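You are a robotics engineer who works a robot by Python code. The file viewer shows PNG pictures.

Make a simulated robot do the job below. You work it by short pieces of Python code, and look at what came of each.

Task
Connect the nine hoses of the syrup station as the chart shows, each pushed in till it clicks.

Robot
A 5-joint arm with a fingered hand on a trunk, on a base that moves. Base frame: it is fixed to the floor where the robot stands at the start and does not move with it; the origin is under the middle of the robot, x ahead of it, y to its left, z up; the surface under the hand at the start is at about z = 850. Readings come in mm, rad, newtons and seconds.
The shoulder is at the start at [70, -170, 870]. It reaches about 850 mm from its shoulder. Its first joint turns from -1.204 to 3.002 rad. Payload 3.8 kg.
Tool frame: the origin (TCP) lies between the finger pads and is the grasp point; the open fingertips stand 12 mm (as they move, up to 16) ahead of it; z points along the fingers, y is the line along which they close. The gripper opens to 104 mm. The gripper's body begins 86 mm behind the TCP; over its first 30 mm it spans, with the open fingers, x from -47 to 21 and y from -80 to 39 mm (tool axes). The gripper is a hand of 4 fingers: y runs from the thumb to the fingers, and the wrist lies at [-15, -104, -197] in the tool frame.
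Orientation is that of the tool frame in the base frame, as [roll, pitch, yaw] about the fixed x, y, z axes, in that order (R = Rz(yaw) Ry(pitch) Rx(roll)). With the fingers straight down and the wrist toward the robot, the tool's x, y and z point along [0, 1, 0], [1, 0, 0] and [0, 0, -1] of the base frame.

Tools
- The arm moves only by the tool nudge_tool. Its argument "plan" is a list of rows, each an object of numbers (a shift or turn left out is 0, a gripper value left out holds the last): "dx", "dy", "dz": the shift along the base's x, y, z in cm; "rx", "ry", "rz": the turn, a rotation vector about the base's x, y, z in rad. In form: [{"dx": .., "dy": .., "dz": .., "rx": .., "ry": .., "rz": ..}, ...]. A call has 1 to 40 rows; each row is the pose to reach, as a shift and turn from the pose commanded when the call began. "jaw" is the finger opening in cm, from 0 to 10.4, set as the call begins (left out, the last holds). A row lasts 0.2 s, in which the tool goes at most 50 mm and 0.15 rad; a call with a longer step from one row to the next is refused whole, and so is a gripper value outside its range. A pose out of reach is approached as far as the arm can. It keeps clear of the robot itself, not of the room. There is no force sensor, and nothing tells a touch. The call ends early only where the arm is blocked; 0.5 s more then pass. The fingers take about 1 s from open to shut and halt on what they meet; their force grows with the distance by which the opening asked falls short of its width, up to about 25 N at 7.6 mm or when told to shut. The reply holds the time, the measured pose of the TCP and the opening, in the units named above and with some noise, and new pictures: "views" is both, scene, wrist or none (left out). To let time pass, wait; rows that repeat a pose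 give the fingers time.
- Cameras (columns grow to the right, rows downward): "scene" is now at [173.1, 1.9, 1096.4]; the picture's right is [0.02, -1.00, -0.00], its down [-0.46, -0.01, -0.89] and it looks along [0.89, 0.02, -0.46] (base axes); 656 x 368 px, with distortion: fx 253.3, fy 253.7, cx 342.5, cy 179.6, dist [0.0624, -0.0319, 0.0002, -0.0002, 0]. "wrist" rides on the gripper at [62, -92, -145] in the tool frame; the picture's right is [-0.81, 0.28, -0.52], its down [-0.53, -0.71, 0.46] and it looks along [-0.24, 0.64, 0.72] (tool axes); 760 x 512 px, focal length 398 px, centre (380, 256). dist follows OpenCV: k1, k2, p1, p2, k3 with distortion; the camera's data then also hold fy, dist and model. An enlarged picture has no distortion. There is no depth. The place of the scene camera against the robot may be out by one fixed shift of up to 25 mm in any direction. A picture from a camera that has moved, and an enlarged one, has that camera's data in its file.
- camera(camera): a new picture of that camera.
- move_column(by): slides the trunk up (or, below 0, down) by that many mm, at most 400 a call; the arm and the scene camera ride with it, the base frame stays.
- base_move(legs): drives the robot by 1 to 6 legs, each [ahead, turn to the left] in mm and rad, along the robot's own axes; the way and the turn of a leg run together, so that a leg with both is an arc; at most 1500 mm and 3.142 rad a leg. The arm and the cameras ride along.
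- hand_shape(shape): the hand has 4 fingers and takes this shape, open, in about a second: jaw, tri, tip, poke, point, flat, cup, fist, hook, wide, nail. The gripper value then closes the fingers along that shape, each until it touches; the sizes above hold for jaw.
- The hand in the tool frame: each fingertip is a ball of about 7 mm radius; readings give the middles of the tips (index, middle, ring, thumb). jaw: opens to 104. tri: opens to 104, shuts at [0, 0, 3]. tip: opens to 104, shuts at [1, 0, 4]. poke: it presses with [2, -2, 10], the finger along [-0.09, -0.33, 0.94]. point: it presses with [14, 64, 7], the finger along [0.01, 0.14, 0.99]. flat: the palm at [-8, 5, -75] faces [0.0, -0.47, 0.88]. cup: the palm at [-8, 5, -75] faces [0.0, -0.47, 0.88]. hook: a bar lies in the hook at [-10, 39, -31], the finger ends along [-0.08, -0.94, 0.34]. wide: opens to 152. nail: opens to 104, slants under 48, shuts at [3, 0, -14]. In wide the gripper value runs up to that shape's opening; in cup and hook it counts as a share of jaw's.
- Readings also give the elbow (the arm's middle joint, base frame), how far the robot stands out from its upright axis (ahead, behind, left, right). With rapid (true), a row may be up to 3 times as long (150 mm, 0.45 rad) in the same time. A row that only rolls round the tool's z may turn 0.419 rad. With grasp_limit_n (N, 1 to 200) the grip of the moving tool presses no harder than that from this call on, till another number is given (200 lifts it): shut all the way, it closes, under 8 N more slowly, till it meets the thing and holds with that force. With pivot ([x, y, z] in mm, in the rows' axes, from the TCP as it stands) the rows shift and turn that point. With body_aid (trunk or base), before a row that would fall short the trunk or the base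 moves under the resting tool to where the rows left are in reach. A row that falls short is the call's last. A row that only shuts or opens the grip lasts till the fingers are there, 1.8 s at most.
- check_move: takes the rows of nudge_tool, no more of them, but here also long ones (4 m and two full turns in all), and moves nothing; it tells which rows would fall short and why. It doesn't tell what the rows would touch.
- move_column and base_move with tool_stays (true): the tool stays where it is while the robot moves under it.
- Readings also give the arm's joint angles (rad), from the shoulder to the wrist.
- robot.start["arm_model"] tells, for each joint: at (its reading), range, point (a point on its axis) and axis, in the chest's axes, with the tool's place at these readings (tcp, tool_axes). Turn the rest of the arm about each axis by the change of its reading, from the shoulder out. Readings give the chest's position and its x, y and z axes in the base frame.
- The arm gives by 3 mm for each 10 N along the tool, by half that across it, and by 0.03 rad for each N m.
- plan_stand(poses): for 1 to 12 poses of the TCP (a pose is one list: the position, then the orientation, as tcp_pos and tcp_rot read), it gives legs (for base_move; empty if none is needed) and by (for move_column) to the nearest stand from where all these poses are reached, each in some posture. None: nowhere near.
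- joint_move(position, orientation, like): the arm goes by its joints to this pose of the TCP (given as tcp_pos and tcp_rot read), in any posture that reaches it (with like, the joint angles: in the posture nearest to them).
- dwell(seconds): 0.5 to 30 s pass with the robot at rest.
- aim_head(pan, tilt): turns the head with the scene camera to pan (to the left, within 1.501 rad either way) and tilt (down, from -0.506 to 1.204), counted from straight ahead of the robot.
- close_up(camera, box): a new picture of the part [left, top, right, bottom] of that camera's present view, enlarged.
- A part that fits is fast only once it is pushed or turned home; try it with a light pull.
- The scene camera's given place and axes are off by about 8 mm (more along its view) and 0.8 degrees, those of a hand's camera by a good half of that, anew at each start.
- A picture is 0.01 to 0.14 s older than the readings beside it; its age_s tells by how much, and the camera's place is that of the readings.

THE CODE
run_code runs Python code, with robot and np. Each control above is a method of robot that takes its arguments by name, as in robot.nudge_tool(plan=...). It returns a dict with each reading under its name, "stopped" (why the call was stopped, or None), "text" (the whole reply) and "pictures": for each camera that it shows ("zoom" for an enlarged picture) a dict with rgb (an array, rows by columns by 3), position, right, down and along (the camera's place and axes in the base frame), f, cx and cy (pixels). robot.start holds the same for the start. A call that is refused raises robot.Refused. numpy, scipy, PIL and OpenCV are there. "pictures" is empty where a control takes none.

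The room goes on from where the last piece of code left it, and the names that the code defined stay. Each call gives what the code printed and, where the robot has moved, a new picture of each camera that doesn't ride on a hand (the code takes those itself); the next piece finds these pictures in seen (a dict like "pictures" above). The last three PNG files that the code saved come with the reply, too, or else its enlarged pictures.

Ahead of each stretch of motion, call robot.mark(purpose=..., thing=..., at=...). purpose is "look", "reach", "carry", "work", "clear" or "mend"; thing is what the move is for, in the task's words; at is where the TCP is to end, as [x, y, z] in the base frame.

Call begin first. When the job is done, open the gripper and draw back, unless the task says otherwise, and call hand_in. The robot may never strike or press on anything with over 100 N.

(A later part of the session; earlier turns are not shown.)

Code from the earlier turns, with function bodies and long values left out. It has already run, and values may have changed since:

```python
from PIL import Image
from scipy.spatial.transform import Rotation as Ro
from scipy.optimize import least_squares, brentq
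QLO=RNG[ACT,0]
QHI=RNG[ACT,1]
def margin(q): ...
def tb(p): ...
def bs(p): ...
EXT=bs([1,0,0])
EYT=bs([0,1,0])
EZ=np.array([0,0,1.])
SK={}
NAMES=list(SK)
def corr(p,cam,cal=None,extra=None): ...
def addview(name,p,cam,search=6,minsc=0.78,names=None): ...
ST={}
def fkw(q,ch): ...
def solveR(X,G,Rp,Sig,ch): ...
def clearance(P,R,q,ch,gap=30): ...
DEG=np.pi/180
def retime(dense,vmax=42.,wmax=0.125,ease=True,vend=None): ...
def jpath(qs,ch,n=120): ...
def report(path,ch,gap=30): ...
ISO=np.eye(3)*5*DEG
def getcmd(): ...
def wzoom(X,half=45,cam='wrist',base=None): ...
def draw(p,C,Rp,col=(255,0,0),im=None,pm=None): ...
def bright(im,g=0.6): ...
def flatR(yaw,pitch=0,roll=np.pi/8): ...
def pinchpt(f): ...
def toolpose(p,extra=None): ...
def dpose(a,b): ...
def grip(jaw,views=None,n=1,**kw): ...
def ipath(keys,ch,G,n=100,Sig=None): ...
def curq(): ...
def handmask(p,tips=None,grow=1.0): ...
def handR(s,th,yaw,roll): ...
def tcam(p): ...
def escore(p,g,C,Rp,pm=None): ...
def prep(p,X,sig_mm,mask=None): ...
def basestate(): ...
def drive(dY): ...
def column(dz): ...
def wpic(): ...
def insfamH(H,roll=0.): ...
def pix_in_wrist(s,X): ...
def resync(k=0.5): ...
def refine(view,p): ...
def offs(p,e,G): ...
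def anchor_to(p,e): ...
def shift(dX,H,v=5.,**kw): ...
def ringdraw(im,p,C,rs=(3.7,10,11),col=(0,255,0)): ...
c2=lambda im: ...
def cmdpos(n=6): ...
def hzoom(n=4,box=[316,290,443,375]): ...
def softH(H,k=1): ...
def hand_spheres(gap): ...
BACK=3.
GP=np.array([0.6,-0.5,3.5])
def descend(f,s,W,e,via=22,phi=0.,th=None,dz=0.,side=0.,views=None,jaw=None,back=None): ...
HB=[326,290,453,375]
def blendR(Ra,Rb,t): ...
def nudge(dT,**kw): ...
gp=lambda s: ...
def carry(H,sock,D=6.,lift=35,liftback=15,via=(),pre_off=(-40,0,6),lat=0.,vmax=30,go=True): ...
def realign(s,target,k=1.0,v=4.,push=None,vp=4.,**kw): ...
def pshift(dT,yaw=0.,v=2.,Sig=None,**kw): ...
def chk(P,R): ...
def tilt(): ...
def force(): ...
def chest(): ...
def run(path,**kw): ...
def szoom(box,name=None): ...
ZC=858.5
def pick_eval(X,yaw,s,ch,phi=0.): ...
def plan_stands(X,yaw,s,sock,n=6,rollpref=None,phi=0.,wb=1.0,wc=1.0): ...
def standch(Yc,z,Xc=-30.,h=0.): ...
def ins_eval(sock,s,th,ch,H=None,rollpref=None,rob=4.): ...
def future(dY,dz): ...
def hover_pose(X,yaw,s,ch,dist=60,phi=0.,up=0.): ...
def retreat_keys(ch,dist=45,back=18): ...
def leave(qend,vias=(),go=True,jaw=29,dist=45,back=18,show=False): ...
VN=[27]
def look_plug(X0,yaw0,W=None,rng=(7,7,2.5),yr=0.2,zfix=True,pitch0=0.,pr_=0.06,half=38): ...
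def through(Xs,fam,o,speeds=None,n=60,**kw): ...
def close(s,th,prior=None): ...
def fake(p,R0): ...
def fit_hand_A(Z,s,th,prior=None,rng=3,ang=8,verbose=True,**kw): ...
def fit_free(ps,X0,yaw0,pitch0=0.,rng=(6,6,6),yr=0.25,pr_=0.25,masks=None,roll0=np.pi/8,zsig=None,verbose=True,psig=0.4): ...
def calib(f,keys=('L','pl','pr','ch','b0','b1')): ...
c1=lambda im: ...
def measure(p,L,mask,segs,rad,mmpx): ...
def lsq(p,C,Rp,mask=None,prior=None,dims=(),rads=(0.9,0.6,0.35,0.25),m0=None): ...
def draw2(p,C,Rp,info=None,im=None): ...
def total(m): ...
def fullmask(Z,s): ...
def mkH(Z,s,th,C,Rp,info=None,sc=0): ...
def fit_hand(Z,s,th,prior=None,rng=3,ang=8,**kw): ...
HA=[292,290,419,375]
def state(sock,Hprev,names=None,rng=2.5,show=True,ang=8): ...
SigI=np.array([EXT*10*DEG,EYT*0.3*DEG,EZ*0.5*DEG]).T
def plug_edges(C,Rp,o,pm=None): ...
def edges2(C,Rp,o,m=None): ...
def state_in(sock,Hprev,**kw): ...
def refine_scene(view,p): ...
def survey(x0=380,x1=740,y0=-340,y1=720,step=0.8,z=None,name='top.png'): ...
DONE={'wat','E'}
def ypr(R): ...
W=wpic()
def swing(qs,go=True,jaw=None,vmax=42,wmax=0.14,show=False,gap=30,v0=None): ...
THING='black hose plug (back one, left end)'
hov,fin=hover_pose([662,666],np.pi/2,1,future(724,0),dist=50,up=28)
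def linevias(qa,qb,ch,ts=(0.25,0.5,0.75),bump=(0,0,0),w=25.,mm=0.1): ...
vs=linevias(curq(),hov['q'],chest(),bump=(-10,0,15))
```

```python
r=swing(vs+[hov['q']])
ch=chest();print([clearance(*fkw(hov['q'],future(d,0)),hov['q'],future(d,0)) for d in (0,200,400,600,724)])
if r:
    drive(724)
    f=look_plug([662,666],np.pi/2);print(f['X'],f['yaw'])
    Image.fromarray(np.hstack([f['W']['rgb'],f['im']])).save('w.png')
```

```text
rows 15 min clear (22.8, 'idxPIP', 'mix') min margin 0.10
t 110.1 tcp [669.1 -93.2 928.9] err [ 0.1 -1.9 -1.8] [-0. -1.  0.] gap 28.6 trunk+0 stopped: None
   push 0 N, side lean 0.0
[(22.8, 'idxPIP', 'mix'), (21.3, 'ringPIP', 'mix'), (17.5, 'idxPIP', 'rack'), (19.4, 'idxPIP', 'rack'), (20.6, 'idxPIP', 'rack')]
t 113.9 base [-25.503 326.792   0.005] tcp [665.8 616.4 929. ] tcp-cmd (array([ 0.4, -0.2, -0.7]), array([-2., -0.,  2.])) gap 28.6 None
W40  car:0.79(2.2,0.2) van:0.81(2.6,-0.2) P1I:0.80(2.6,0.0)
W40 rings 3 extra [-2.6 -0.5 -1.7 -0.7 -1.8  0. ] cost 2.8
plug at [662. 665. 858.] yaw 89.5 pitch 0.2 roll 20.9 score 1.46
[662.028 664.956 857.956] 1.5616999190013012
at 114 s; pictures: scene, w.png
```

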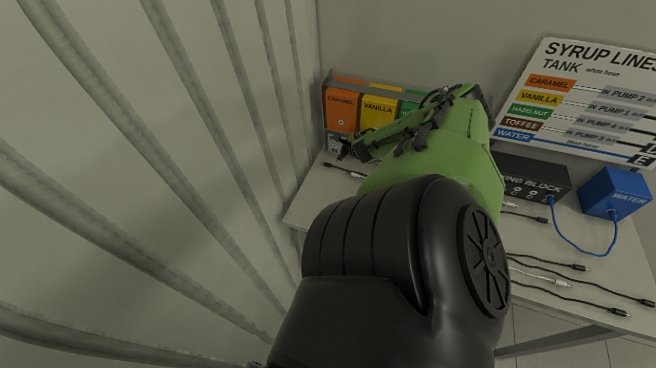

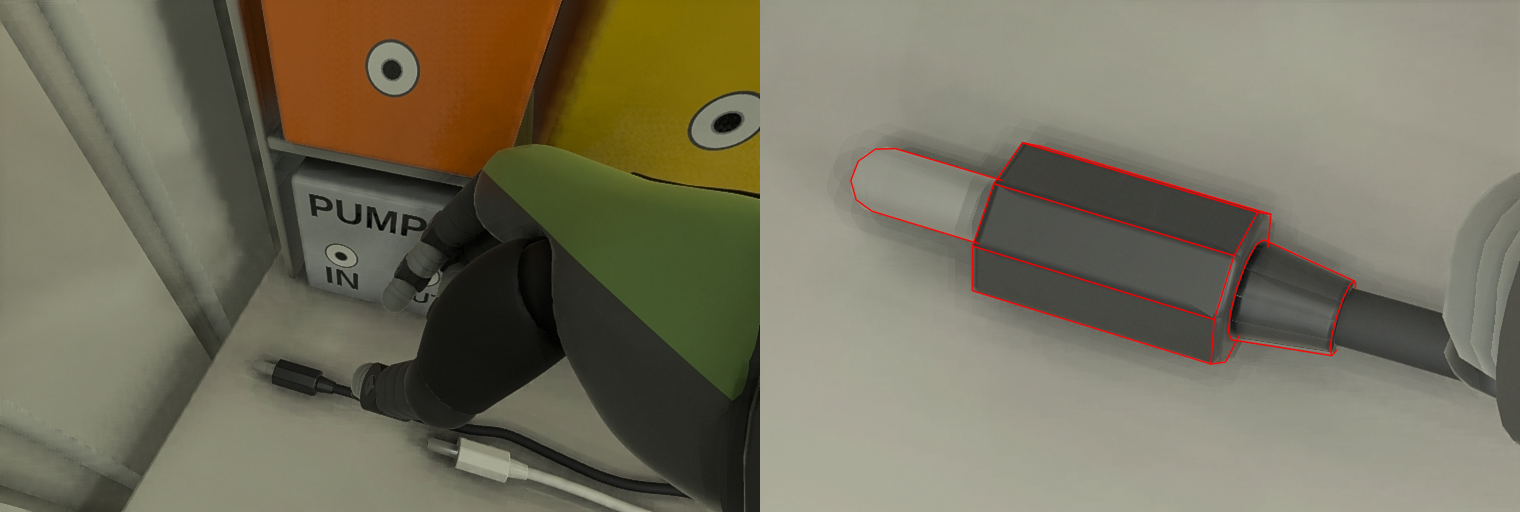

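```python
th,r=descend(f,1,f['W'],f['e'],dz=0.5)
W=wpic();Z=hzoom(1,HA)
Image.fromarray(np.hstack([W['rgb'],bright(Z['rgb'])])).save('w.png')
```

```text
theta 34.9 dev [-1.9 -0.4 -0.2] off [ 0.4 -2.  -0.6] q [-0.27  0.88  0.92 -0.27  2.21]
rows 6 min clear (17.0, 'ringKn', 'table') min margin 0.34
t 115.5 tcp [661.5 660.3 862.1] err [-0.5 -1.1  0.5] [ 0. -0. -2.] gap 28.8 trunk+0 stopped: None
   push 6 N, side lean -0.6
at 115 s; pictures: scene, w.png
```

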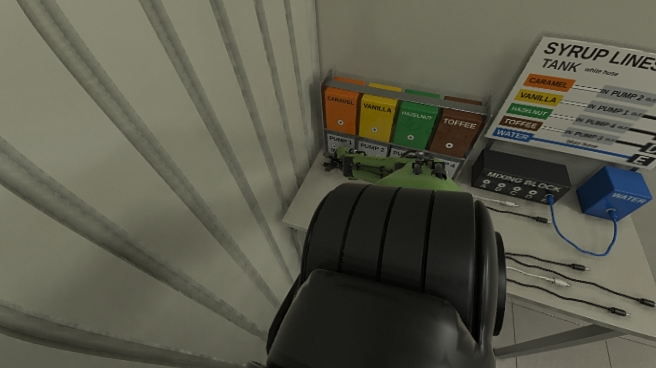

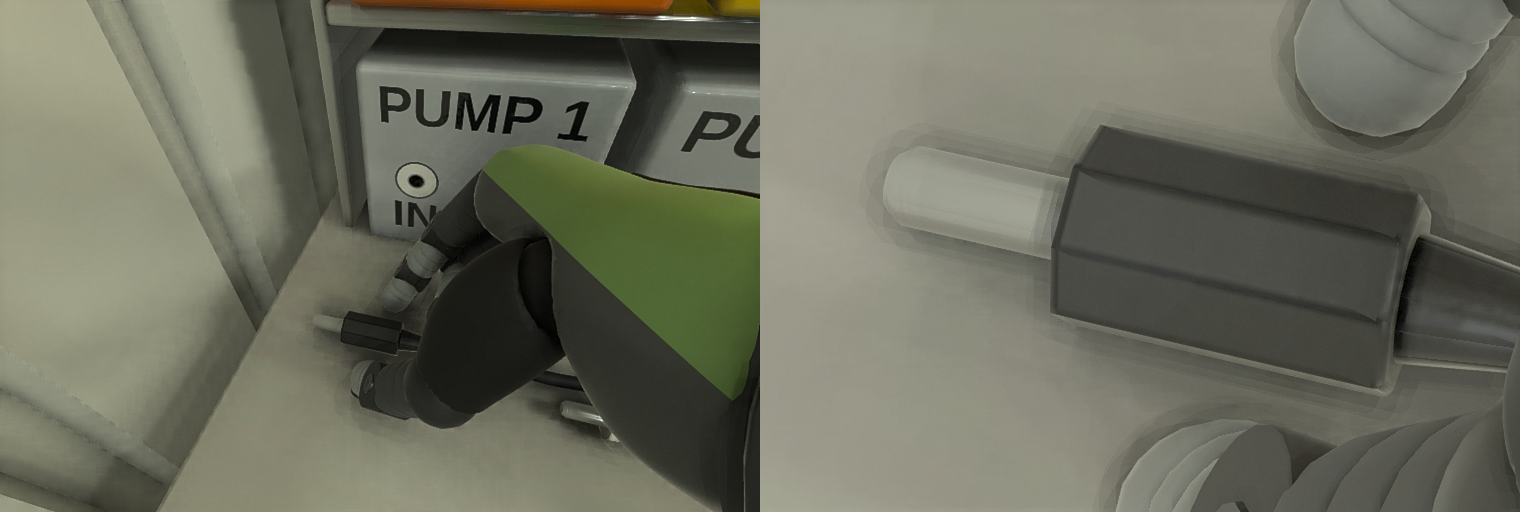

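```python
def close(s,th,prior=None,up=None):
    if up is None:up=float(np.clip(force()*0.22,0,1.8))
    Pc,Rc=getcmd();q=solveR(Pc+Rc@GP+up*EZ,GP,Rc,ISO,chest())
    r=run([q]*4,jaw=0)
    if ST['gap']>12.5:
        print('fingers halted early; easing up');Pc,Rc=getcmd();q=solveR(Pc+Rc@GP+bs([0,0,1.2]),GP,Rc,ISO,chest());run([q,q,q],jaw=0)
    Z=hzoom(1,HB if s<0 else HA)
    H=fit_hand(Z,s,th,prior=np.array([BACK,1.5 if s>0 else -2,0,0,0,0.]) if prior is None else prior,rng=3,ang=7)
    Image.fromarray(H['im']).save('w.png');return H
H=close(1,th)
```

```text
t 116.7 tcp [662.8 660.4 862.5] err [ 0.8 -1.  -0.4] [ 2.  2. -2.] gap 10.0 trunk+0 stopped: None
   push 1 N, side lean 0.0
in hand: along,side,up [ 3.97  3.03 -1.12] pitch,yaw,roll [-1.   4.6 -9.3] score 1.36 cost 3.8 n 15 tip [27.2 -5.9 22.8] spread 0.0 coarse [27.2 -6.  22.4]
at 117 s; pictures: scene, w.png
```

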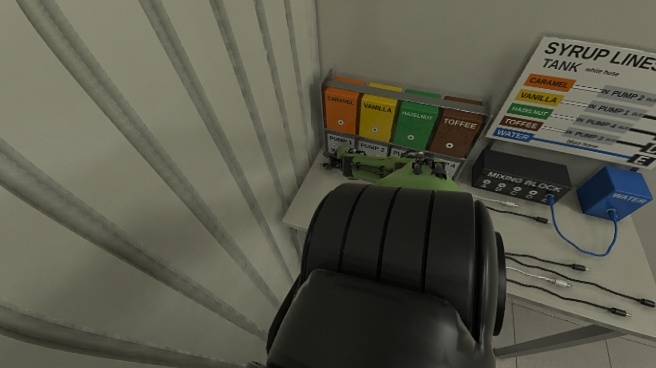

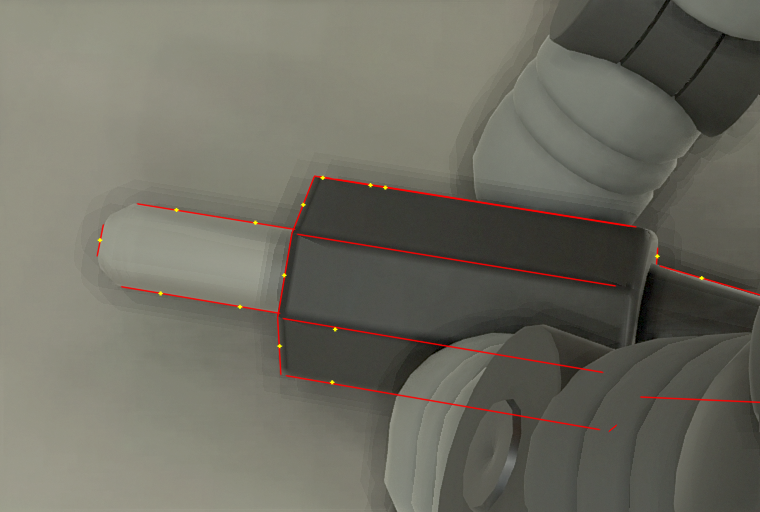

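```python
def insq(H,sock,ch,off=(-40,0,6),roll=0.):
    return solveR(SK[sock]+bs(off),H['tip'],*insfamH(H,roll*DEG),ch)
def standscan(H,sock,dYs,dzs,roll=0.):
    for dY in dYs:
        for dz in dzs:
            ch=future(dY,dz);so=[insq(H,sock,ch,(d,0,0),roll) for d in (-40,0,18)]
            if any(s is None for s in so):continue
            if min(margin(s['q']) for s in so)<0.08:continue
            print('dY',dY,'dz',dz,'roll',[round(s['u'][0]*12+roll) for s in so],'q',so[2]['q'].round(2),min(clearance(s['P'],s['R'],s['q'],ch,10) for s in so))
standscan(H,'P1O',(-40,-60,-80,-100),(-60,-90,-120,-150),roll=10)
```

```text
dY -40 dz -90 roll [2, 6, 9] q [ 0.58  0.86  0.52 -1.55  2.81] (-6.7, 'wrist', 'left')
dY -60 dz -90 roll [5, 10, 13] q [ 0.64  0.85  0.47 -1.49  2.82] (3.3, 'wrist', 'left')
dY -60 dz -120 roll [4, 8, 10] q [ 0.62  0.88  0.58 -1.62  2.79] (-1.3, 'wrist', 'left')
at 117 s; pictures: none, as the robot has not moved
```

```python
def standscan(H,sock,dYs,dzs,roll=0.,mm=0.08,ds=(-30,0,18)):
    for dY in dYs:
        for dz in dzs:
            ch=future(dY,dz);so=[insq(H,sock,ch,(d,0,0),roll) for d in ds]
            if any(s is None for s in so):continue
            m=min(margin(s['q']) for s in so)
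            if m<mm:continue
            print('dY',dY,'dz',dz,'roll',[round(s['u'][0]*12+roll) for s in so],'q',so[2]['q'].round(2),'m %.2f'%m,min(clearance(s['P'],s['R'],s['q'],ch,10) for s in so))
standscan(H,'P1O',(-60,-80,-100,-120,-140),(-120,-150,-180,-210),roll=15,mm=0.0)
```

```text
dY -60 dz -120 roll [4, 8, 10] q [ 0.62  0.88  0.58 -1.62  2.79] m 0.15 (1.1, 'wrist', 'left')
dY -60 dz -150 roll [3, 6, 9] q [ 0.62  0.91  0.67 -1.72  2.76] m 0.06 (-2.4, 'wrist', 'left')
dY -80 dz -120 roll [8, 11, 14] q [ 0.68  0.87  0.53 -1.56  2.8 ] m 0.15 (11.8, 'wrist', 'left')
dY -80 dz -150 roll [7, 10, 12] q [ 0.67  0.89  0.63 -1.67  2.77] m 0.11 (8.4, 'wrist', 'left')
dY -80 dz -180 roll [6, 9, 11] q [ 0.67  0.92  0.71 -1.77  2.74] m 0.03 (6.3, 'wrist', 'left')
dY -100 dz -150 roll [11, 14, 16] q [ 0.73  0.88  0.58 -1.62  2.79] m 0.15 (13.4, 'cam', 'rack')
dY -100 dz -180 roll [10, 13, 15] q [ 0.73  0.9   0.66 -1.71  2.76] m 0.07 (13.4, 'cam', 'rack')
dY -120 dz -180 roll [14, 17, 19] q [ 0.79  0.89  0.61 -1.65  2.78] m 0.12 (13.4, 'cam', 'rack')
dY -120 dz -210 roll [14, 17, 19] q [ 0.8   0.91  0.69 -1.74  2.75] m 0.05 (13.4, 'cam', 'rack')
at 117 s; pictures: none, as the robot has not moved
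```

```python
def pathclear(qs,ch,gap=10):
    return min(clearance(d['P'],d['R'],d['q'],ch,gap) for d in jpath(qs,ch,30))
def movclear(q,dY,dz,first='drive',gap=10):
    seq=[(dY*t,0) for t in np.linspace(0,1,8)]+[(dY,dz*t) for t in np.linspace(0,1,6)] if first=='drive' else [(0,dz*t) for t in np.linspace(0,1,6)]+[(dY*t,dz) for t in np.linspace(0,1,8)]
    return min(clearance(*fkw(q,future(a,b)),q,future(a,b),gap) for a,b in seq)
def qat(X,ql,ch,w=25.,mm=0.1):
    def f(q):
        P,R=fkw(q,ch);return np.concatenate([P+R@GP-bs(X),w*(q-ql)])
    return least_squares(f,np.clip(ql,QLO+mm+1e-3,QHI-mm-1e-3),bounds=(QLO+mm,QHI-mm)).x
def showq(qs,ch,H):
    for q in qs:
        P,R=fkw(q,ch);print('   ',q.round(2),'GP',tb(P+R@GP).round(0),'plug dir',tb(R@H['e']).round(2),'y',tb(R[:,1]).round(2),clearance(P,R,q,ch,10))
dY,dz=-100,-165
chf=future(dY,dz);pre=insq(H,'P1O',chf,roll=15);q0=curq()
showq([pre['q']],chf,H)
for X in ([650,670,1080],[640,690,1080],[620,690,1080]):
  for t in (0.5,0.75):
    qA=qat(X,q0+(pre['q']-q0)*t,chest());showq([qA],chest(),H);print(movclear(qA,dY,dz))
```

```text
[ 0.58  0.85  0.93 -1.95  2.83] GP [657. 605. 903.] plug dir [ 1. -0.  0.] y [-0.08 -0.98 -0.16] (15.6, 'wrist', 'left')
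    [ 0.07  0.99  1.46 -1.91  2.48] GP [ 653.  672. 1078.] plug dir [ 0.81  0.58 -0.  ] y [ 0.5  -0.84  0.2 ] (-31.7, 'cam', 'left')
(-31.7, 'cam', 'left')
    [ 0.08  0.98  1.46 -1.91  2.66] GP [ 654.  673. 1077.] plug dir [0.86 0.49 0.12] y [ 0.41 -0.91  0.11] (-22.4, 'cam', 'left')
(-22.4, 'cam', 'left')
    [ 0.13  0.96  1.46 -1.91  2.48] GP [ 643.  692. 1078.] plug dir [0.82 0.58 0.01] y [ 0.5  -0.85  0.13] (-43.4, 'cam', 'left')
(-43.4, 'cam', 'left')
    [ 0.14  0.95  1.45 -1.91  2.66] GP [ 643.  693. 1078.] plug dir [0.87 0.48 0.12] y [ 0.41 -0.91  0.04] (-34.1, 'cam', 'left')
(-34.1, 'cam', 'left')
    [ 0.04  0.98  1.59 -1.91  2.48] GP [ 623.  692. 1078.] plug dir [0.75 0.66 0.01] y [ 0.59 -0.79  0.17] (-37.5, 'cam', 'left')
(-37.5, 'cam', 'left')
    [ 0.04  0.96  1.59 -1.91  2.66] GP [ 624.  693. 1077.] plug dir [0.81 0.57 0.13] y [ 0.5  -0.86  0.07] (-27.9, 'cam', 'left')
(-27.9, 'cam', 'left')
at 117 s; pictures: none, as the robot has not moved
```

```python
for X in ([655,675,950],[645,680,950],[650,670,930]):
  for t in (0,0.15,0.3):
    qA=qat(X,q0+(pre['q']-q0)*t,chest());showq([qA],chest(),H)
qA=qat([650,675,945],q0+(pre['q']-q0)*0.1,chest())
vs=linevias(q0,qA,chest(),ts=(0.3,0.65));showq(vs+[qA],chest(),H)
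swing(vs+[qA],go=False,gap=10,v0=14)
ch2=future(dY,0);vs2=linevias(qA,pre['q'],ch2,bump=(-10,0,0));showq([qA]+vs2+[pre['q']],ch2,H)
```

```text
[-0.58  1.19  1.11 -0.02  2.24] GP [656. 677. 947.] plug dir [-0.5   0.87 -0.07] y [0.9  0.43 0.09] (13.8, 'ringPIP', 'rack')
    [-0.53  1.14  1.36 -0.67  2.3 ] GP [657. 677. 947.] plug dir [-0.14  0.97 -0.18] y [0.98 0.09 0.19] (31.9, 'ringPIP', 'rack')
    [-0.3   0.99  1.38 -1.1   2.38] GP [657. 677. 948.] plug dir [ 0.29  0.95 -0.09] y [ 0.92 -0.35  0.17] (26.3, 'cam', 'left')
    [-0.58  1.18  1.12  0.    2.25] GP [646. 682. 947.] plug dir [-0.52  0.85 -0.05] y [0.89 0.45 0.08] (22.0, 'palm', 'rack')
    [-0.54  1.15  1.38 -0.65  2.3 ] GP [647. 682. 947.] plug dir [-0.17  0.97 -0.17] y [0.98 0.12 0.18] (40.2, 'ringPIP', 'rack')
    [-0.31  0.99  1.41 -1.1   2.38] GP [647. 682. 948.] plug dir [ 0.26  0.96 -0.09] y [ 0.93 -0.32  0.16] (25.5, 'cam', 'left')
    [-0.54  1.12  1.12 -0.09  2.24] GP [651. 672. 928.] plug dir [-0.43  0.9  -0.05] y [0.93 0.36 0.08] (21.3, 'ringPIP', 'rack')
    [-0.51  1.09  1.31 -0.57  2.31] GP [652. 672. 928.] plug dir [-0.15  0.98 -0.13] y [0.99 0.09 0.13] (34.9, 'ringPIP', 'rack')
    [-0.3   0.96  1.35 -1.05  2.38] GP [652. 671. 928.] plug dir [ 0.28  0.95 -0.09] y [ 0.93 -0.35  0.13] (33.8, 'cam', 'left')
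    [-0.36  0.95  1.04 -0.3   2.24] GP [659. 668. 885.] plug dir [-0.15  0.99 -0.01] y [1.   0.07 0.04] (25.1, 'ringPIP', 'rack')
    [-0.47  1.05  1.17 -0.34  2.26] GP [655. 673. 913.] plug dir [-0.24  0.97 -0.06] y [0.98 0.16 0.09] (25.7, 'ringPIP', 'rack')
    [-0.59  1.18  1.28 -0.39  2.29] GP [652. 677. 942.] plug dir [-0.32  0.93 -0.15] y [0.95 0.27 0.14] (27.3, 'ringPIP', 'rack')
rows 5 min clear (24.4, 'idxPIP', 'rack') min margin 0.56
[661 663 869] [656 670 912] [653 676 945]
    [-0.59  1.18  1.28 -0.39  2.29] GP [653. 577. 942.] plug dir [-0.32  0.93 -0.15] y [0.95 0.27 0.14] (26.7, 'ringPIP', 'rack')
    [-0.51  1.15  1.49 -0.93  2.41] GP [647. 586. 972.] plug dir [ 0.03  0.99 -0.13] y [ 0.97 -0.08  0.22] (50.0, 'idxPIP', 'rack')
    [-0.14  0.97  1.48 -1.49  2.54] GP [ 646.  592. 1004.] plug dir [0.59 0.81 0.03] y [ 0.75 -0.65  0.13] (68.6, 'idxPIP', 'rack')
    [ 0.32  0.85  1.17 -1.86  2.68] GP [ 649.  599. 1036.] plug dir [0.95 0.32 0.02] y [ 0.24 -0.97 -0.05] (45.3, 'wrist', 'left')
    [ 0.58  0.85  0.93 -1.95  2.83] GP [ 657.  605. 1068.] plug dir [ 1. -0.  0.] y [-0.08 -0.98 -0.16] (15.6, 'wrist', 'left')
at 117 s; pictures: none, as the robot has not moved
```

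```python
THING='black hose plug to PUMP 1 OUT'
robot.mark(purpose='carry',thing=THING,at=[float(v) for v in SK['P1O']-20*EXT])
qA=qat([657,675,948],q0+(pre['q']-q0)*0.3,chest())
vs=linevias(q0,qA,chest(),ts=(0.3,0.65));showq(vs+[qA],chest(),H)
r=swing(vs+[qA],gap=10,v0=14)
if r:
    drive(dY)
    Z=hzoom(1,HA);H1=fit_hand(Z,1,H['th'],prior=H['x'],rng=2.5,ang=8)
    W=wpic();Image.fromarray(np.hstack([W['rgb'],H1['im']])).save('w.png')
    standscan(H1,'P1O',(0,),(-135,-150,-165,-180),roll=15,mm=0)
```

```text
[-0.33  0.94  1.11 -0.52  2.26] GP [661. 668. 886.] plug dir [-0.01  1.   -0.05] y [ 1.   -0.07  0.06] (28.0, 'idxPIP', 'rack')
    [-0.33  0.97  1.27 -0.83  2.32] GP [660. 672. 916.] plug dir [ 0.14  0.99 -0.1 ] y [ 0.97 -0.2   0.12] (35.3, 'idxPIP', 'rack')
    [-0.29  0.99  1.37 -1.09  2.38] GP [659. 677. 946.] plug dir [ 0.29  0.95 -0.09] y [ 0.92 -0.35  0.16] (26.8, 'cam', 'left')
rows 7 min clear (24.3, 'idxPIP', 'rack') min margin 0.62
t 118.8 tcp [659.1 674.  946.9] err [ 1.  -0.5 -1.9] [1. 0. 2.] gap 9.1 trunk+0 stopped: None
   push -0 N, side lean -0.1
t 120.4 base [-22.668 225.384   0.007] tcp [659.7 572.5 947.7] tcp-cmd (array([ 0.4, -1.7, -1.4]), array([3., 1., 2.])) gap 9.2 None
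in hand: along,side,up [ 5.25  0.91 -3.7 ] pitch,yaw,roll [-6.4  0.7 -9. ] score 1.19 cost 5.2 n 16 tip [28.3 -1.8 23.4] spread 0.0 coarse [27.9 -2.1 22.7]
dY 0 dz -135 roll [8, 12, 14] q [ 0.77  0.88  0.49 -1.56  2.66] m 0.19 (5.6, 'cam', 'rack')
dY 0 dz -150 roll [8, 11, 14] q [ 0.76  0.89  0.54 -1.62  2.65] m 0.15 (5.6, 'cam', 'rack')
dY 0 dz -165 roll [7, 11, 13] q [ 0.76  0.9   0.59 -1.67  2.64] m 0.11 (5.6, 'cam', 'rack')
dY 0 dz -180 roll [7, 10, 13] q [ 0.77  0.91  0.63 -1.71  2.62] m 0.07 (5.6, 'cam', 'rack')
at 122 s; pictures: scene, w.png
```

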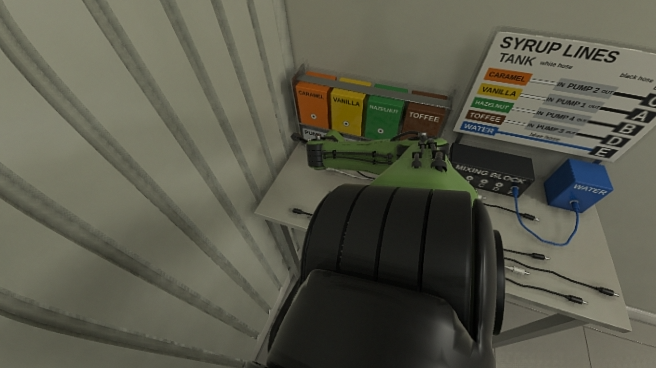

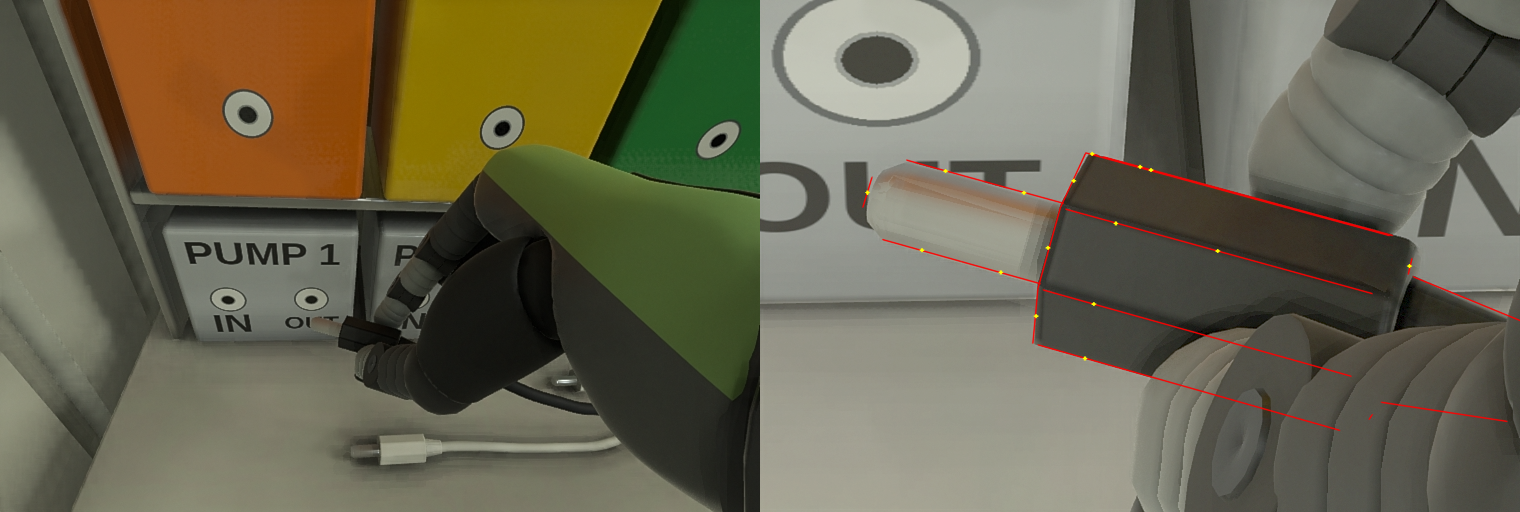

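```python
dz=-160
chf=future(0,dz);pre=insq(H1,'P1O',chf,off=(-45,0,14),roll=15)
vs=linevias(curq(),pre['q'],chest(),bump=(-10,0,0));showq(vs+[pre['q']],chest(),H1);print(movclear(pre['q'],0,dz))
r=swing(vs+[pre['q']],gap=10,v0=20)
if r:
    column(dz)
    s=state('P1O',H1,show=2)
```

```text
[-0.12  0.93  1.4  -1.44  2.45] GP [651. 584. 978.] plug dir [0.61 0.79 0.06] y [ 0.77 -0.62  0.14] (60.8, 'idxPIP', 'rack')
    [ 0.15  0.87  1.28 -1.74  2.52] GP [ 646.  592. 1010.] plug dir [0.86 0.51 0.06] y [ 0.5  -0.86  0.06] (61.0, 'cam', 'left')
    [ 0.4   0.85  1.1  -1.91  2.61] GP [ 646.  599. 1042.] plug dir [0.97 0.22 0.03] y [ 0.21 -0.98 -0.02] (34.0, 'wrist', 'left')
    [ 0.6   0.85  0.93 -1.99  2.69] GP [ 651.  607. 1074.] plug dir [ 1. -0.  0.] y [-0.01 -0.99 -0.1 ] (13.2, 'wrist', 'left')
(13.2, 'wrist', 'left')
rows 11 min clear (13.2, 'wrist', 'left') min margin 0.02
t 124.3 tcp [ 648.7  606.2 1074.8] err [-0.   0.2 -2. ] [1. 1. 1.] gap 10.7 trunk+0 stopped: None
   push -0 N, side lean -0.2
t 127.3 chest z 1245.7 tcp [648.5 605.7 915.2] tcp-cmd (array([-0.2,  0.5, -0.5]), array([-0., -1.,  3.])) None
in hand: along,side,up [ 5.13  2.31 -2.73] pitch,yaw,roll [-17.5   1.8  -3.4] score 1.52 cost 1.9 n 15 tip [30.9 -3.7 17.3] spread 0.1 coarse [29.9 -1.9 20.6]
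tip rel socket [-44.2  -2.1  19.1] axis [0.981 0.001 0.195] tool-cmd [ 1.2 -2.6 -0.7] gap 10.8 rings ['P1I', 'P1O', 'P2I', 'P2O', 'P3I', 'P3O'] extra [-1.7 -0.2 -1.9 -0.2 -1.9 -0.3]
at 127 s; pictures: scene, w.png
```

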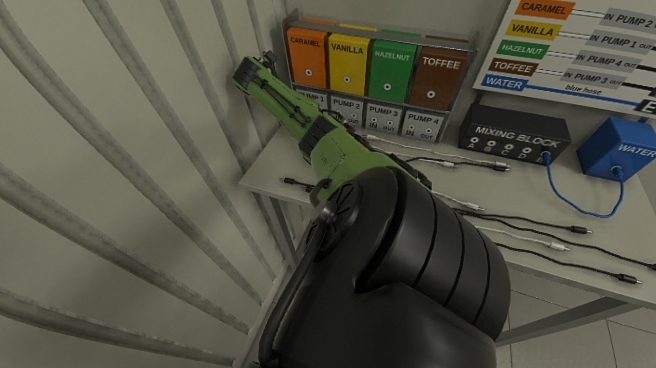

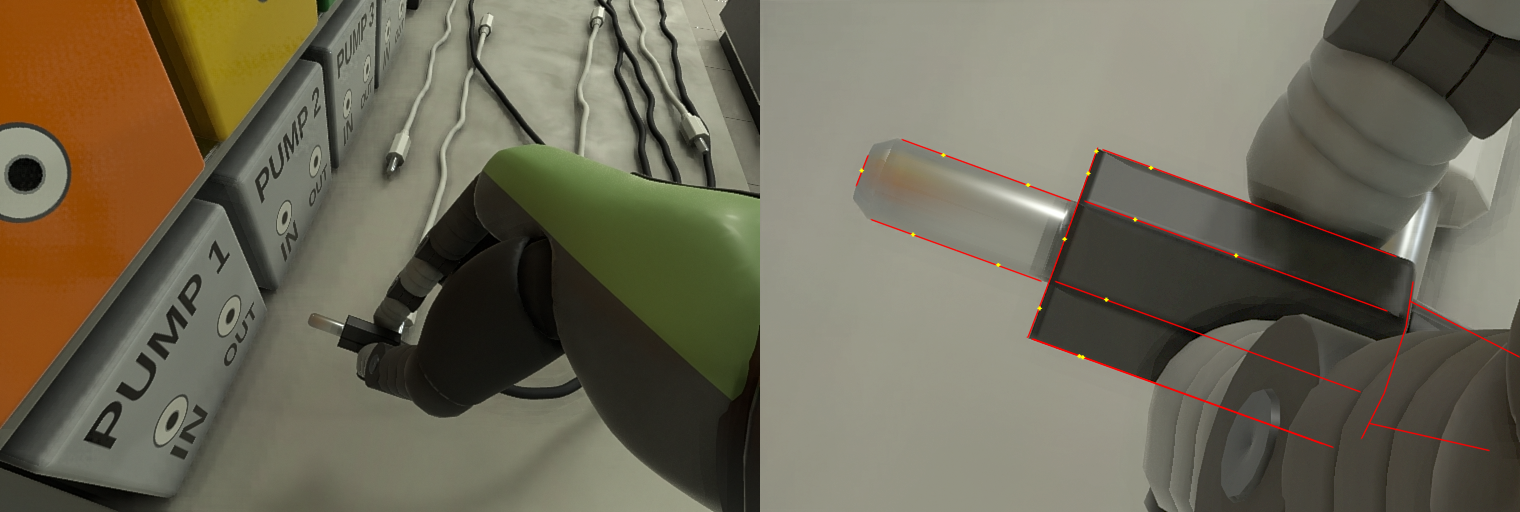

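```python
def realign(s,target,k=1.0,v=4.,push=None,vp=4.,tilt=0.,go=True,**kw):
    """turn the hand about the pin tip so that the plug points along the socket (nose up by tilt), bring the tip to target (rel. socket); then push on to depth push"""
    H=s['H'];Pc,Rc=getcmd();X0=Pc+Rc@H['tip'];e=s['R']@H['e'];rv=np.cross(e,EXT*np.cos(tilt*DEG)+EZ*np.sin(tilt*DEG))*k
    Sig=np.array([EXT*12*DEG,EYT*0.02*DEG,EZ*0.02*DEG]).T if tilt==0 else np.array([(EXT*np.cos(tilt*DEG)+EZ*np.sin(tilt*DEG))*12*DEG,EYT*0.02*DEG,EZ*0.02*DEG]).T
    dX=np.array(target,float)-s['rel']
    R1=Ro.from_rotvec(rv).as_matrix()@Rc
    dense=[solveR(X0+bs(dX*[t*t,t,t]),H['tip'],Ro.from_rotvec(rv*t).as_matrix()@Rc,Sig,chest()) for t in np.linspace(0,1,16)]
    path=retime(dense,vmax=v,wmax=0.06,ease=v>5)
    if push is not None:
        dense=[solveR(X0+bs(dX)+EXT*t,H['tip'],R1,Sig,chest()) for t in np.linspace(0,push-target[0],8)]
        path+=retime(dense,vmax=vp,ease=False)
    print('turn deg',(tb(rv)/DEG).round(1),'roll',round(dense[-1]['u'][0]*12,1),'shift',dX.round(1),'clear',min(clearance(p_['P'],p_['R'],p_['q'],chest(),10) for p_ in path),'q',path[-1]['q'].round(2),'m %.2f'%min(margin(p_['q']) for p_ in path))
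    if go:return run(path,**kw)
for tl in (6,9,11,14):realign(s,[-4,0,0],tilt=tl,v=12,go=False)
```

```text
Traceback (most recent call last):
  File "code131", line 14, in <module>
    for tl in (6,9,11,14):realign(s,[-4,0,0],tilt=tl,v=12,go=False)
                          ~~~~~~~^^^^^^^^^^^^^^^^^^^^^^^^^^^^^^^^^^
  File "code131", line 8, in realign
    path=retime(dense,vmax=v,wmax=0.06,ease=v>5)
  File "code23", line 26, in retime
    ds=[max(np.linalg.norm(b['P']-a['P'])/b.get('v',vmax),np.linalg.norm(Ro.from_matrix(b['R']@a['R'].T).as_rotvec())/wmax,np.abs(b['q']-a['q']).max()/0.16) for a,b in zip(dense,dense[1:])]
                           ~^^^^^
TypeError: 'NoneType' object is not subscriptable
at 127 s; pictures: none, as the robot has not moved
```

```python
for tl in (8,9,11,14):
    try:realign(s,[-4,0,0],tilt=tl,v=12,go=False)
    except Exception as ex:print(tl,'no')
```

```text
turn deg [ 0.   3.2 -0. ] roll 4.4 shift [ 40.2   2.1 -19.1] clear (13.9, 'wrist', 'left') q [ 0.75  0.87  0.62 -1.74  2.61] m 0.04
turn deg [ 0.   2.2 -0. ] roll 4.3 shift [ 40.2   2.1 -19.1] clear (14.0, 'wrist', 'left') q [ 0.73  0.87  0.65 -1.75  2.62] m 0.04
turn deg [ 0.   0.2 -0. ] roll 4.4 shift [ 40.2   2.1 -19.1] clear (14.3, 'wrist', 'left') q [ 0.69  0.87  0.69 -1.75  2.66] m 0.04
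turn deg [ 0.  -2.8 -0. ] roll 4.7 shift [ 40.2   2.1 -19.1] clear (14.8, 'wrist', 'left') q [ 0.63  0.87  0.76 -1.75  2.71] m 0.04
at 127 s; pictures: none, as the robot has not moved
```

```python
realign(s,[-4,0,0],tilt=11,v=12)
s=state('P1O',s['H'],show=2)
```

```text
turn deg [ 0.   0.2 -0. ] roll 4.4 shift [ 40.2   2.1 -19.1] clear (14.3, 'wrist', 'left') q [ 0.69  0.87  0.69 -1.75  2.66] m 0.04
t 128.7 tcp [688.5 606.5 895.7] err [-0.6 -0.3 -0.8] [-2. -1. -4.] gap 10.8 trunk+0 stopped: None
   push -1 N, side lean 0.1
in hand: along,side,up [ 5.04  2.46 -2.52] pitch,yaw,roll [-17.2   2.1  -3.9] score 1.39 cost 2.3 n 13 tip [30.9 -4.  17.3] spread 0.0 coarse [31.2 -4.5 16.5]
tip rel socket [-4.4 -0.8 -0.4] axis [0.983 0.003 0.186] tool-cmd [ 0.8 -3.5 -1.2] gap 10.8 rings ['car', 'P1I', 'P2I', 'P2O', 'P1O'] extra [-1.1  1.1 -1.8 -0.3 -1.4 -0.9]
at 129 s; pictures: scene, w.png
```

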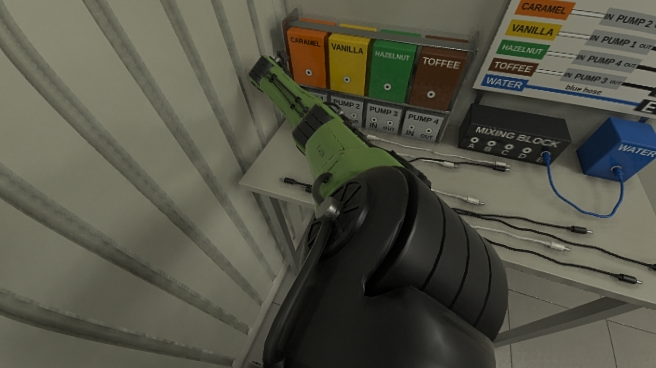

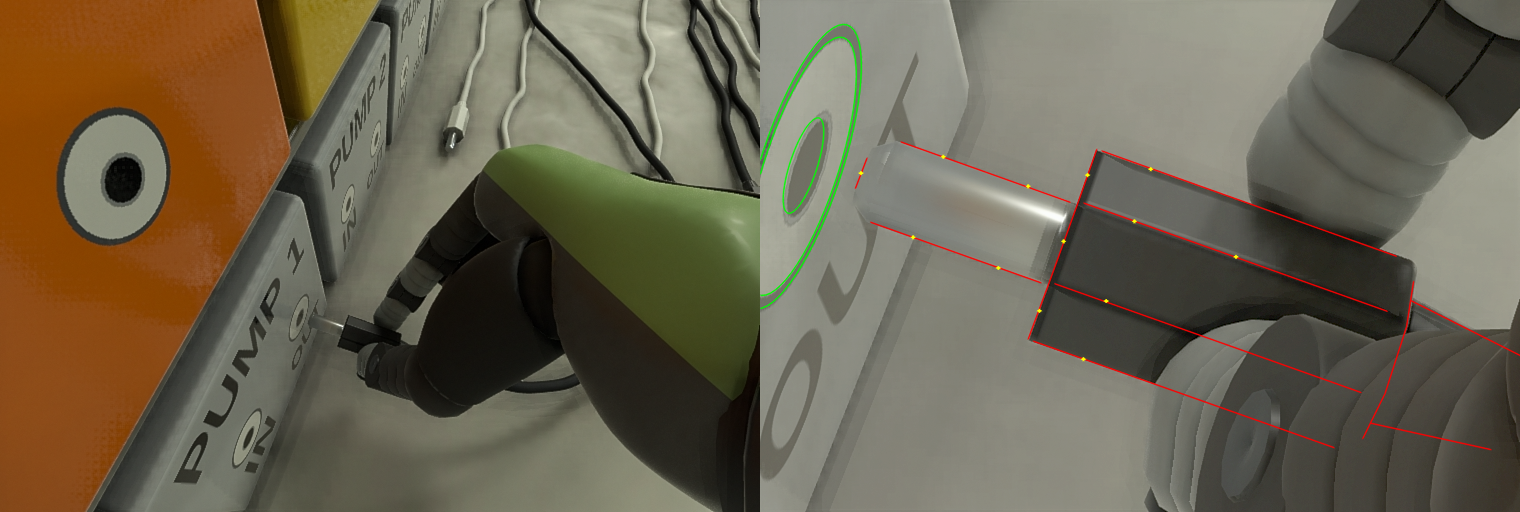

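```python
robot.mark(purpose='work',thing='push black hose plug into PUMP 1 OUT',at=[float(v) for v in ST['P']+21*EXT+6*EZ])
realign(s,[-1.5,0,0],k=0,tilt=11,push=3,v=3,vp=3)
s2=state('P1O',s['H'],show=2)
```

```text
turn deg [0. 0. 0.] roll 1.1 shift [2.9 0.8 0.4] clear (21.5, 'cam', 'rack') q [ 0.71  0.88  0.65 -1.71  2.65] m 0.26
t 130.1 tcp [696.4 607.9 895.1] err [-0.1  0.5 -1.7] [ 3. -4. -5.] gap 10.8 trunk+0 stopped: None
   push 4 N, side lean -0.2
in hand: along,side,up [ 4.86  2.21 -2.61] pitch,yaw,roll [-13.2  -0.9  -2.6] score 1.39 cost 4.1 n 15 tip [30.  -2.3 19.1] spread 0.5 coarse [30.9 -2.9 18.3]
tip rel socket [ 2.9 -0.6 -2.3] axis [ 0.993 -0.035  0.111] tool-cmd [ 0.6 -2.8 -1.2] gap 10.8 rings ['car', 'P1I', 'P2I', 'P1O'] extra [-1.   0.2 -0.8 -0.5 -1.3 -0.7]
at 130 s; pictures: scene, w.png
```

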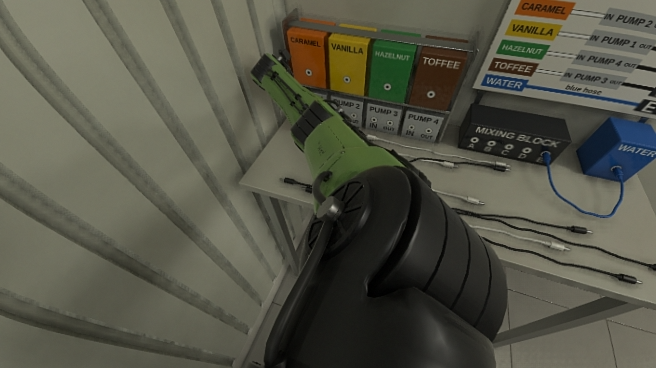

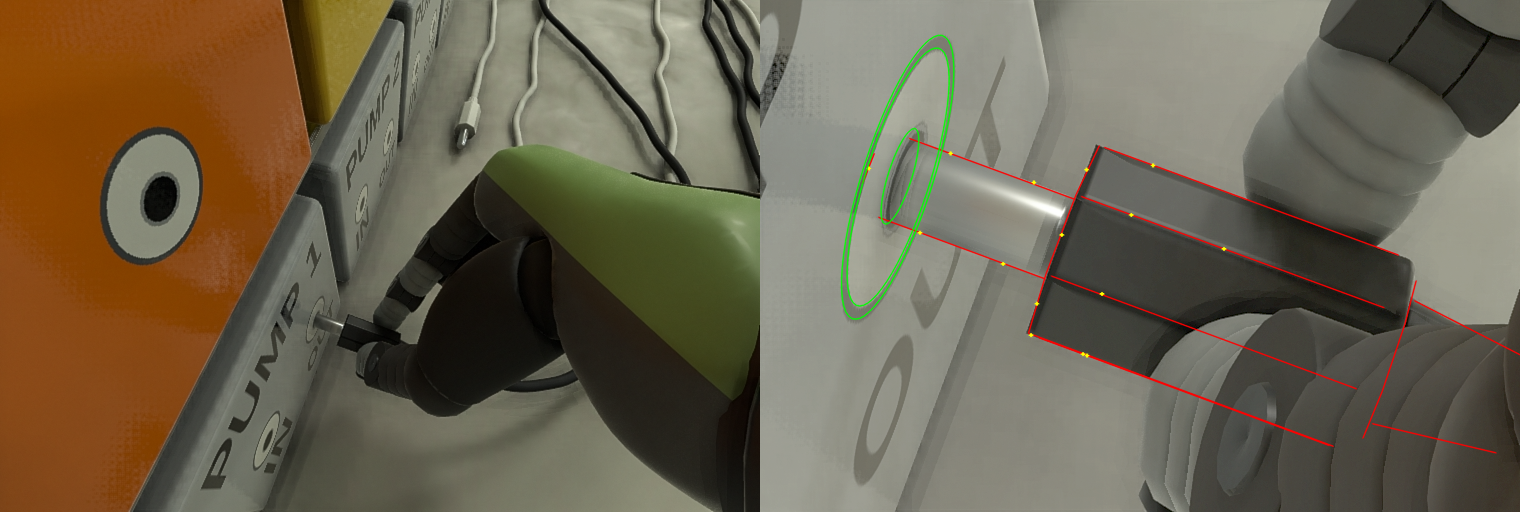

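```python
def pmove(dT,rv=(0,0,0),v=2.,Sig=None,go=True,**kw):
    """shift the pinch point by dT (table axes) while turning the hand about it by rv (deg, table axes)"""
    Pc,Rc=getcmd();Xp0=Pc+Rc@GP;Sig=SigI if Sig is None else Sig
    dense=[solveR(Xp0+bs(dT)*t,GP,Ro.from_rotvec(bs(rv)*DEG*t).as_matrix()@Rc,Sig,chest()) for t in np.linspace(0,1,8)]
    print('u',dense[-1]['u'].round(2),'q',dense[-1]['q'].round(2),clearance(dense[-1]['P'],dense[-1]['R'],dense[-1]['q'],chest(),10))
    if go:return run(retime(dense,vmax=v,wmax=0.04,ease=False),**kw)
print((SigI/DEG).round(2))
pmove([3,0,5.5],rv=(0,-3,0),v=2.5)
s2=state('P1O',s['H'],show=2,ang=14)
```

```text
[[ 9.88  0.05  0.  ]
 [-1.53  0.3   0.  ]
 [ 0.    0.    0.5 ]]
u [0.03 0.   0.  ] q [ 0.66  0.88  0.73 -1.72  2.69] (27.6, 'cam', 'rack')
t 131.3 tcp [698.9 608.6 902.1] err [-0.4  1.2 -0.1] [ 2.  5. -2.] gap 9.3 trunk+0 stopped: None
   push 0 N, side lean -0.3
in hand: along,side,up [ 0.91  1.69 -2.52] pitch,yaw,roll [-16.   -3.3  -8.3] score 0.65 cost 0.1 n 13 tip [27.3 -0.6 15.4] spread 0.0 coarse [28.1 -1.6 14.1]
tip rel socket [ 1.1 -2.3  7.9] axis [ 0.978 -0.085  0.193] tool-cmd [ 0.1 -2.5  0.6] gap 9.3 rings ['car'] extra [-1.4 -0.8 -0.4 -0.6  0.1 -0. ]
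at 131 s; pictures: scene, w.png
```

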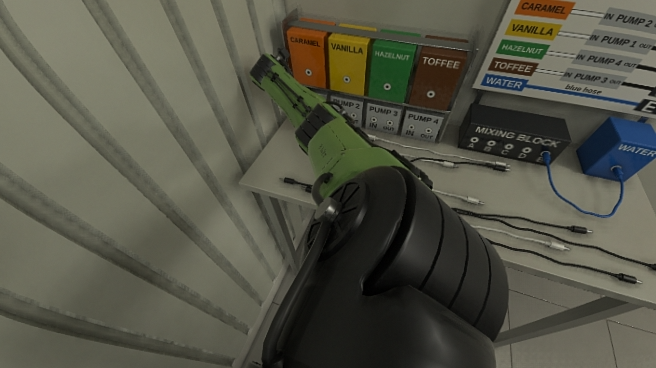

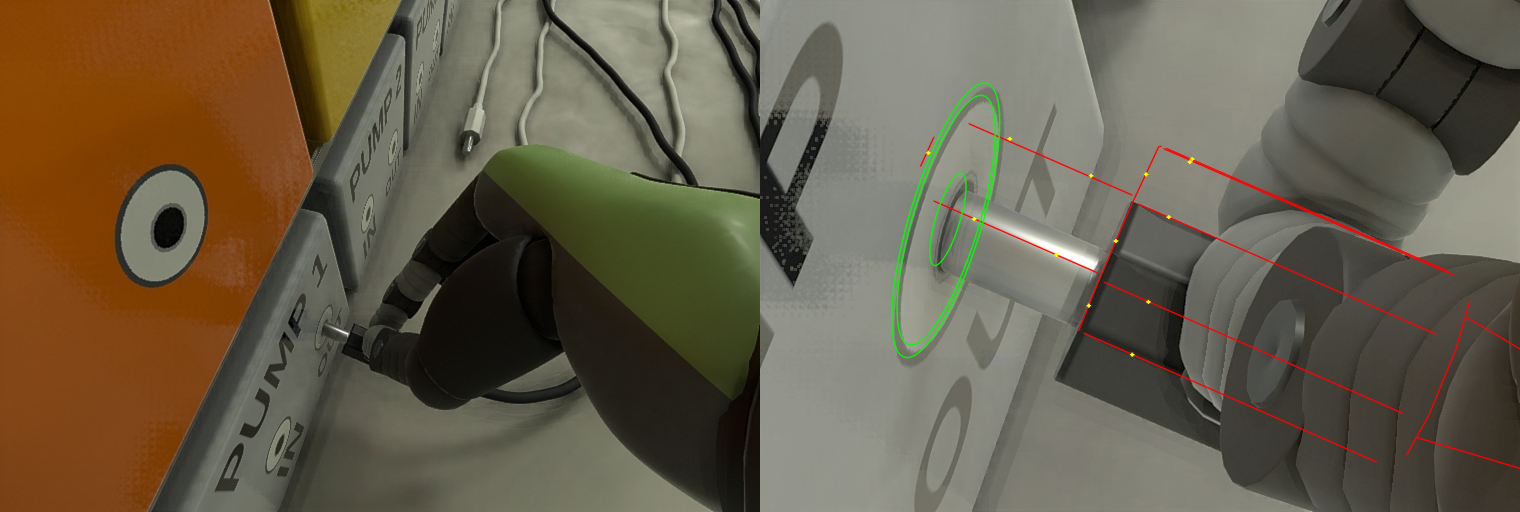

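```python
r=robot.camera(camera='wrist');print(r['text'][:1500])
Z=hzoom(1,HA);W=wpic()
Z2=wzoom(SK['P1O']-15*EXT,45,base=W)
Image.fromarray(np.hstack([bright(Z2['rgb']),bright(Z['rgb'])])).save('w.png')
```

```text
taken
at 131 s; pictures: w.png
```

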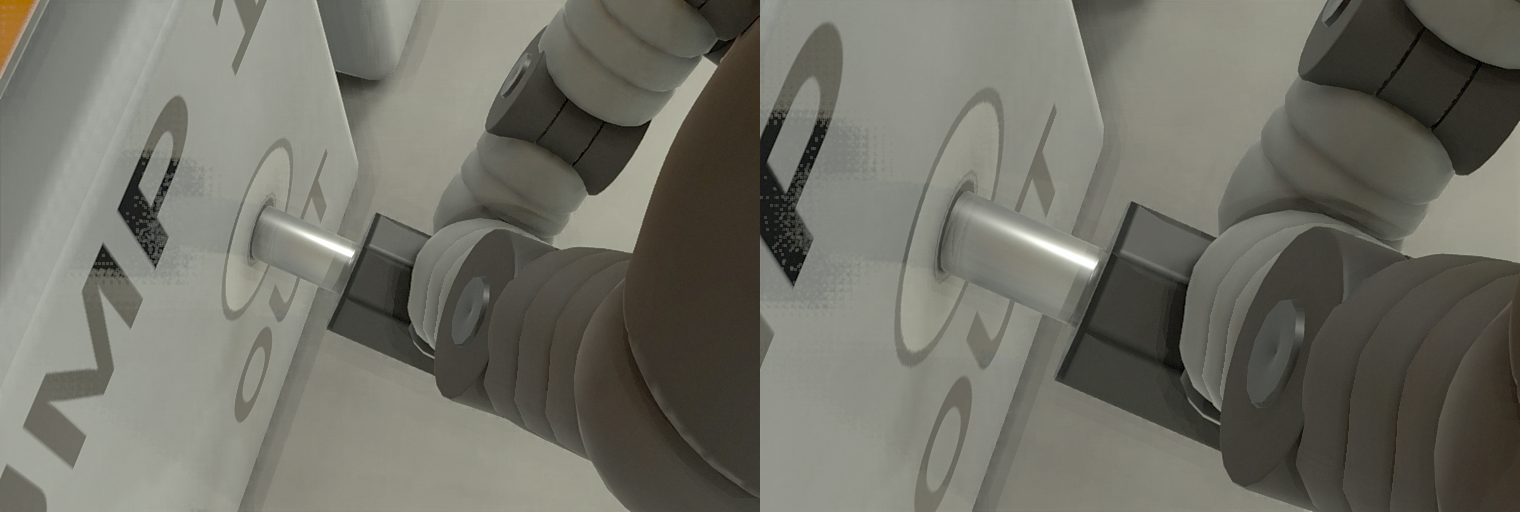

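```python
def plugin(sock,W,e,depth,yaw=0.,pitch=0.,roll=np.pi/8):
    R=flatR(yaw*DEG,pitch*DEG,roll);return SK[sock]+R[:,0]*(depth-29),R
VN[0]+=1;name='W%d'%VN[0]
addview(name,W,'wrist',names=[n for n in NAMES if n not in DONE and n!='P1O'],search=5,minsc=0.65);e=refine(name,W)
p=corr(Z,'wrist',extra=e);ims=[]
for pit in (0,8):
    C,R=plugin('P1O',W,e,2.6,0,pit,roll=0.35);im=draw(p,C,R,im=bright(Z['rgb']));ims.append(ringdraw(im,p,SK['P1O']))
Image.fromarray(np.hstack(ims)).save('w.png')
Pt,Rt=toolpose(W,e);print('GP rel socket',tb(Pt+Rt@GP-SK['P1O']).round(1))
```

```text
W45  car:0.80(0.4,0.6) P1I:0.75(0.8,0.6) P2I:0.77(0.4,0.2) P2O:0.76(0.4,0.0) P3I:0.67(-0.2,-0.4)
W45 rings 5 extra [-2.1 -0.2  0.2 -0.1 -0.3 -0.8] cost 2.6
GP rel socket [-27.4  -2.5   3.7]
at 131 s; pictures: w.png
```

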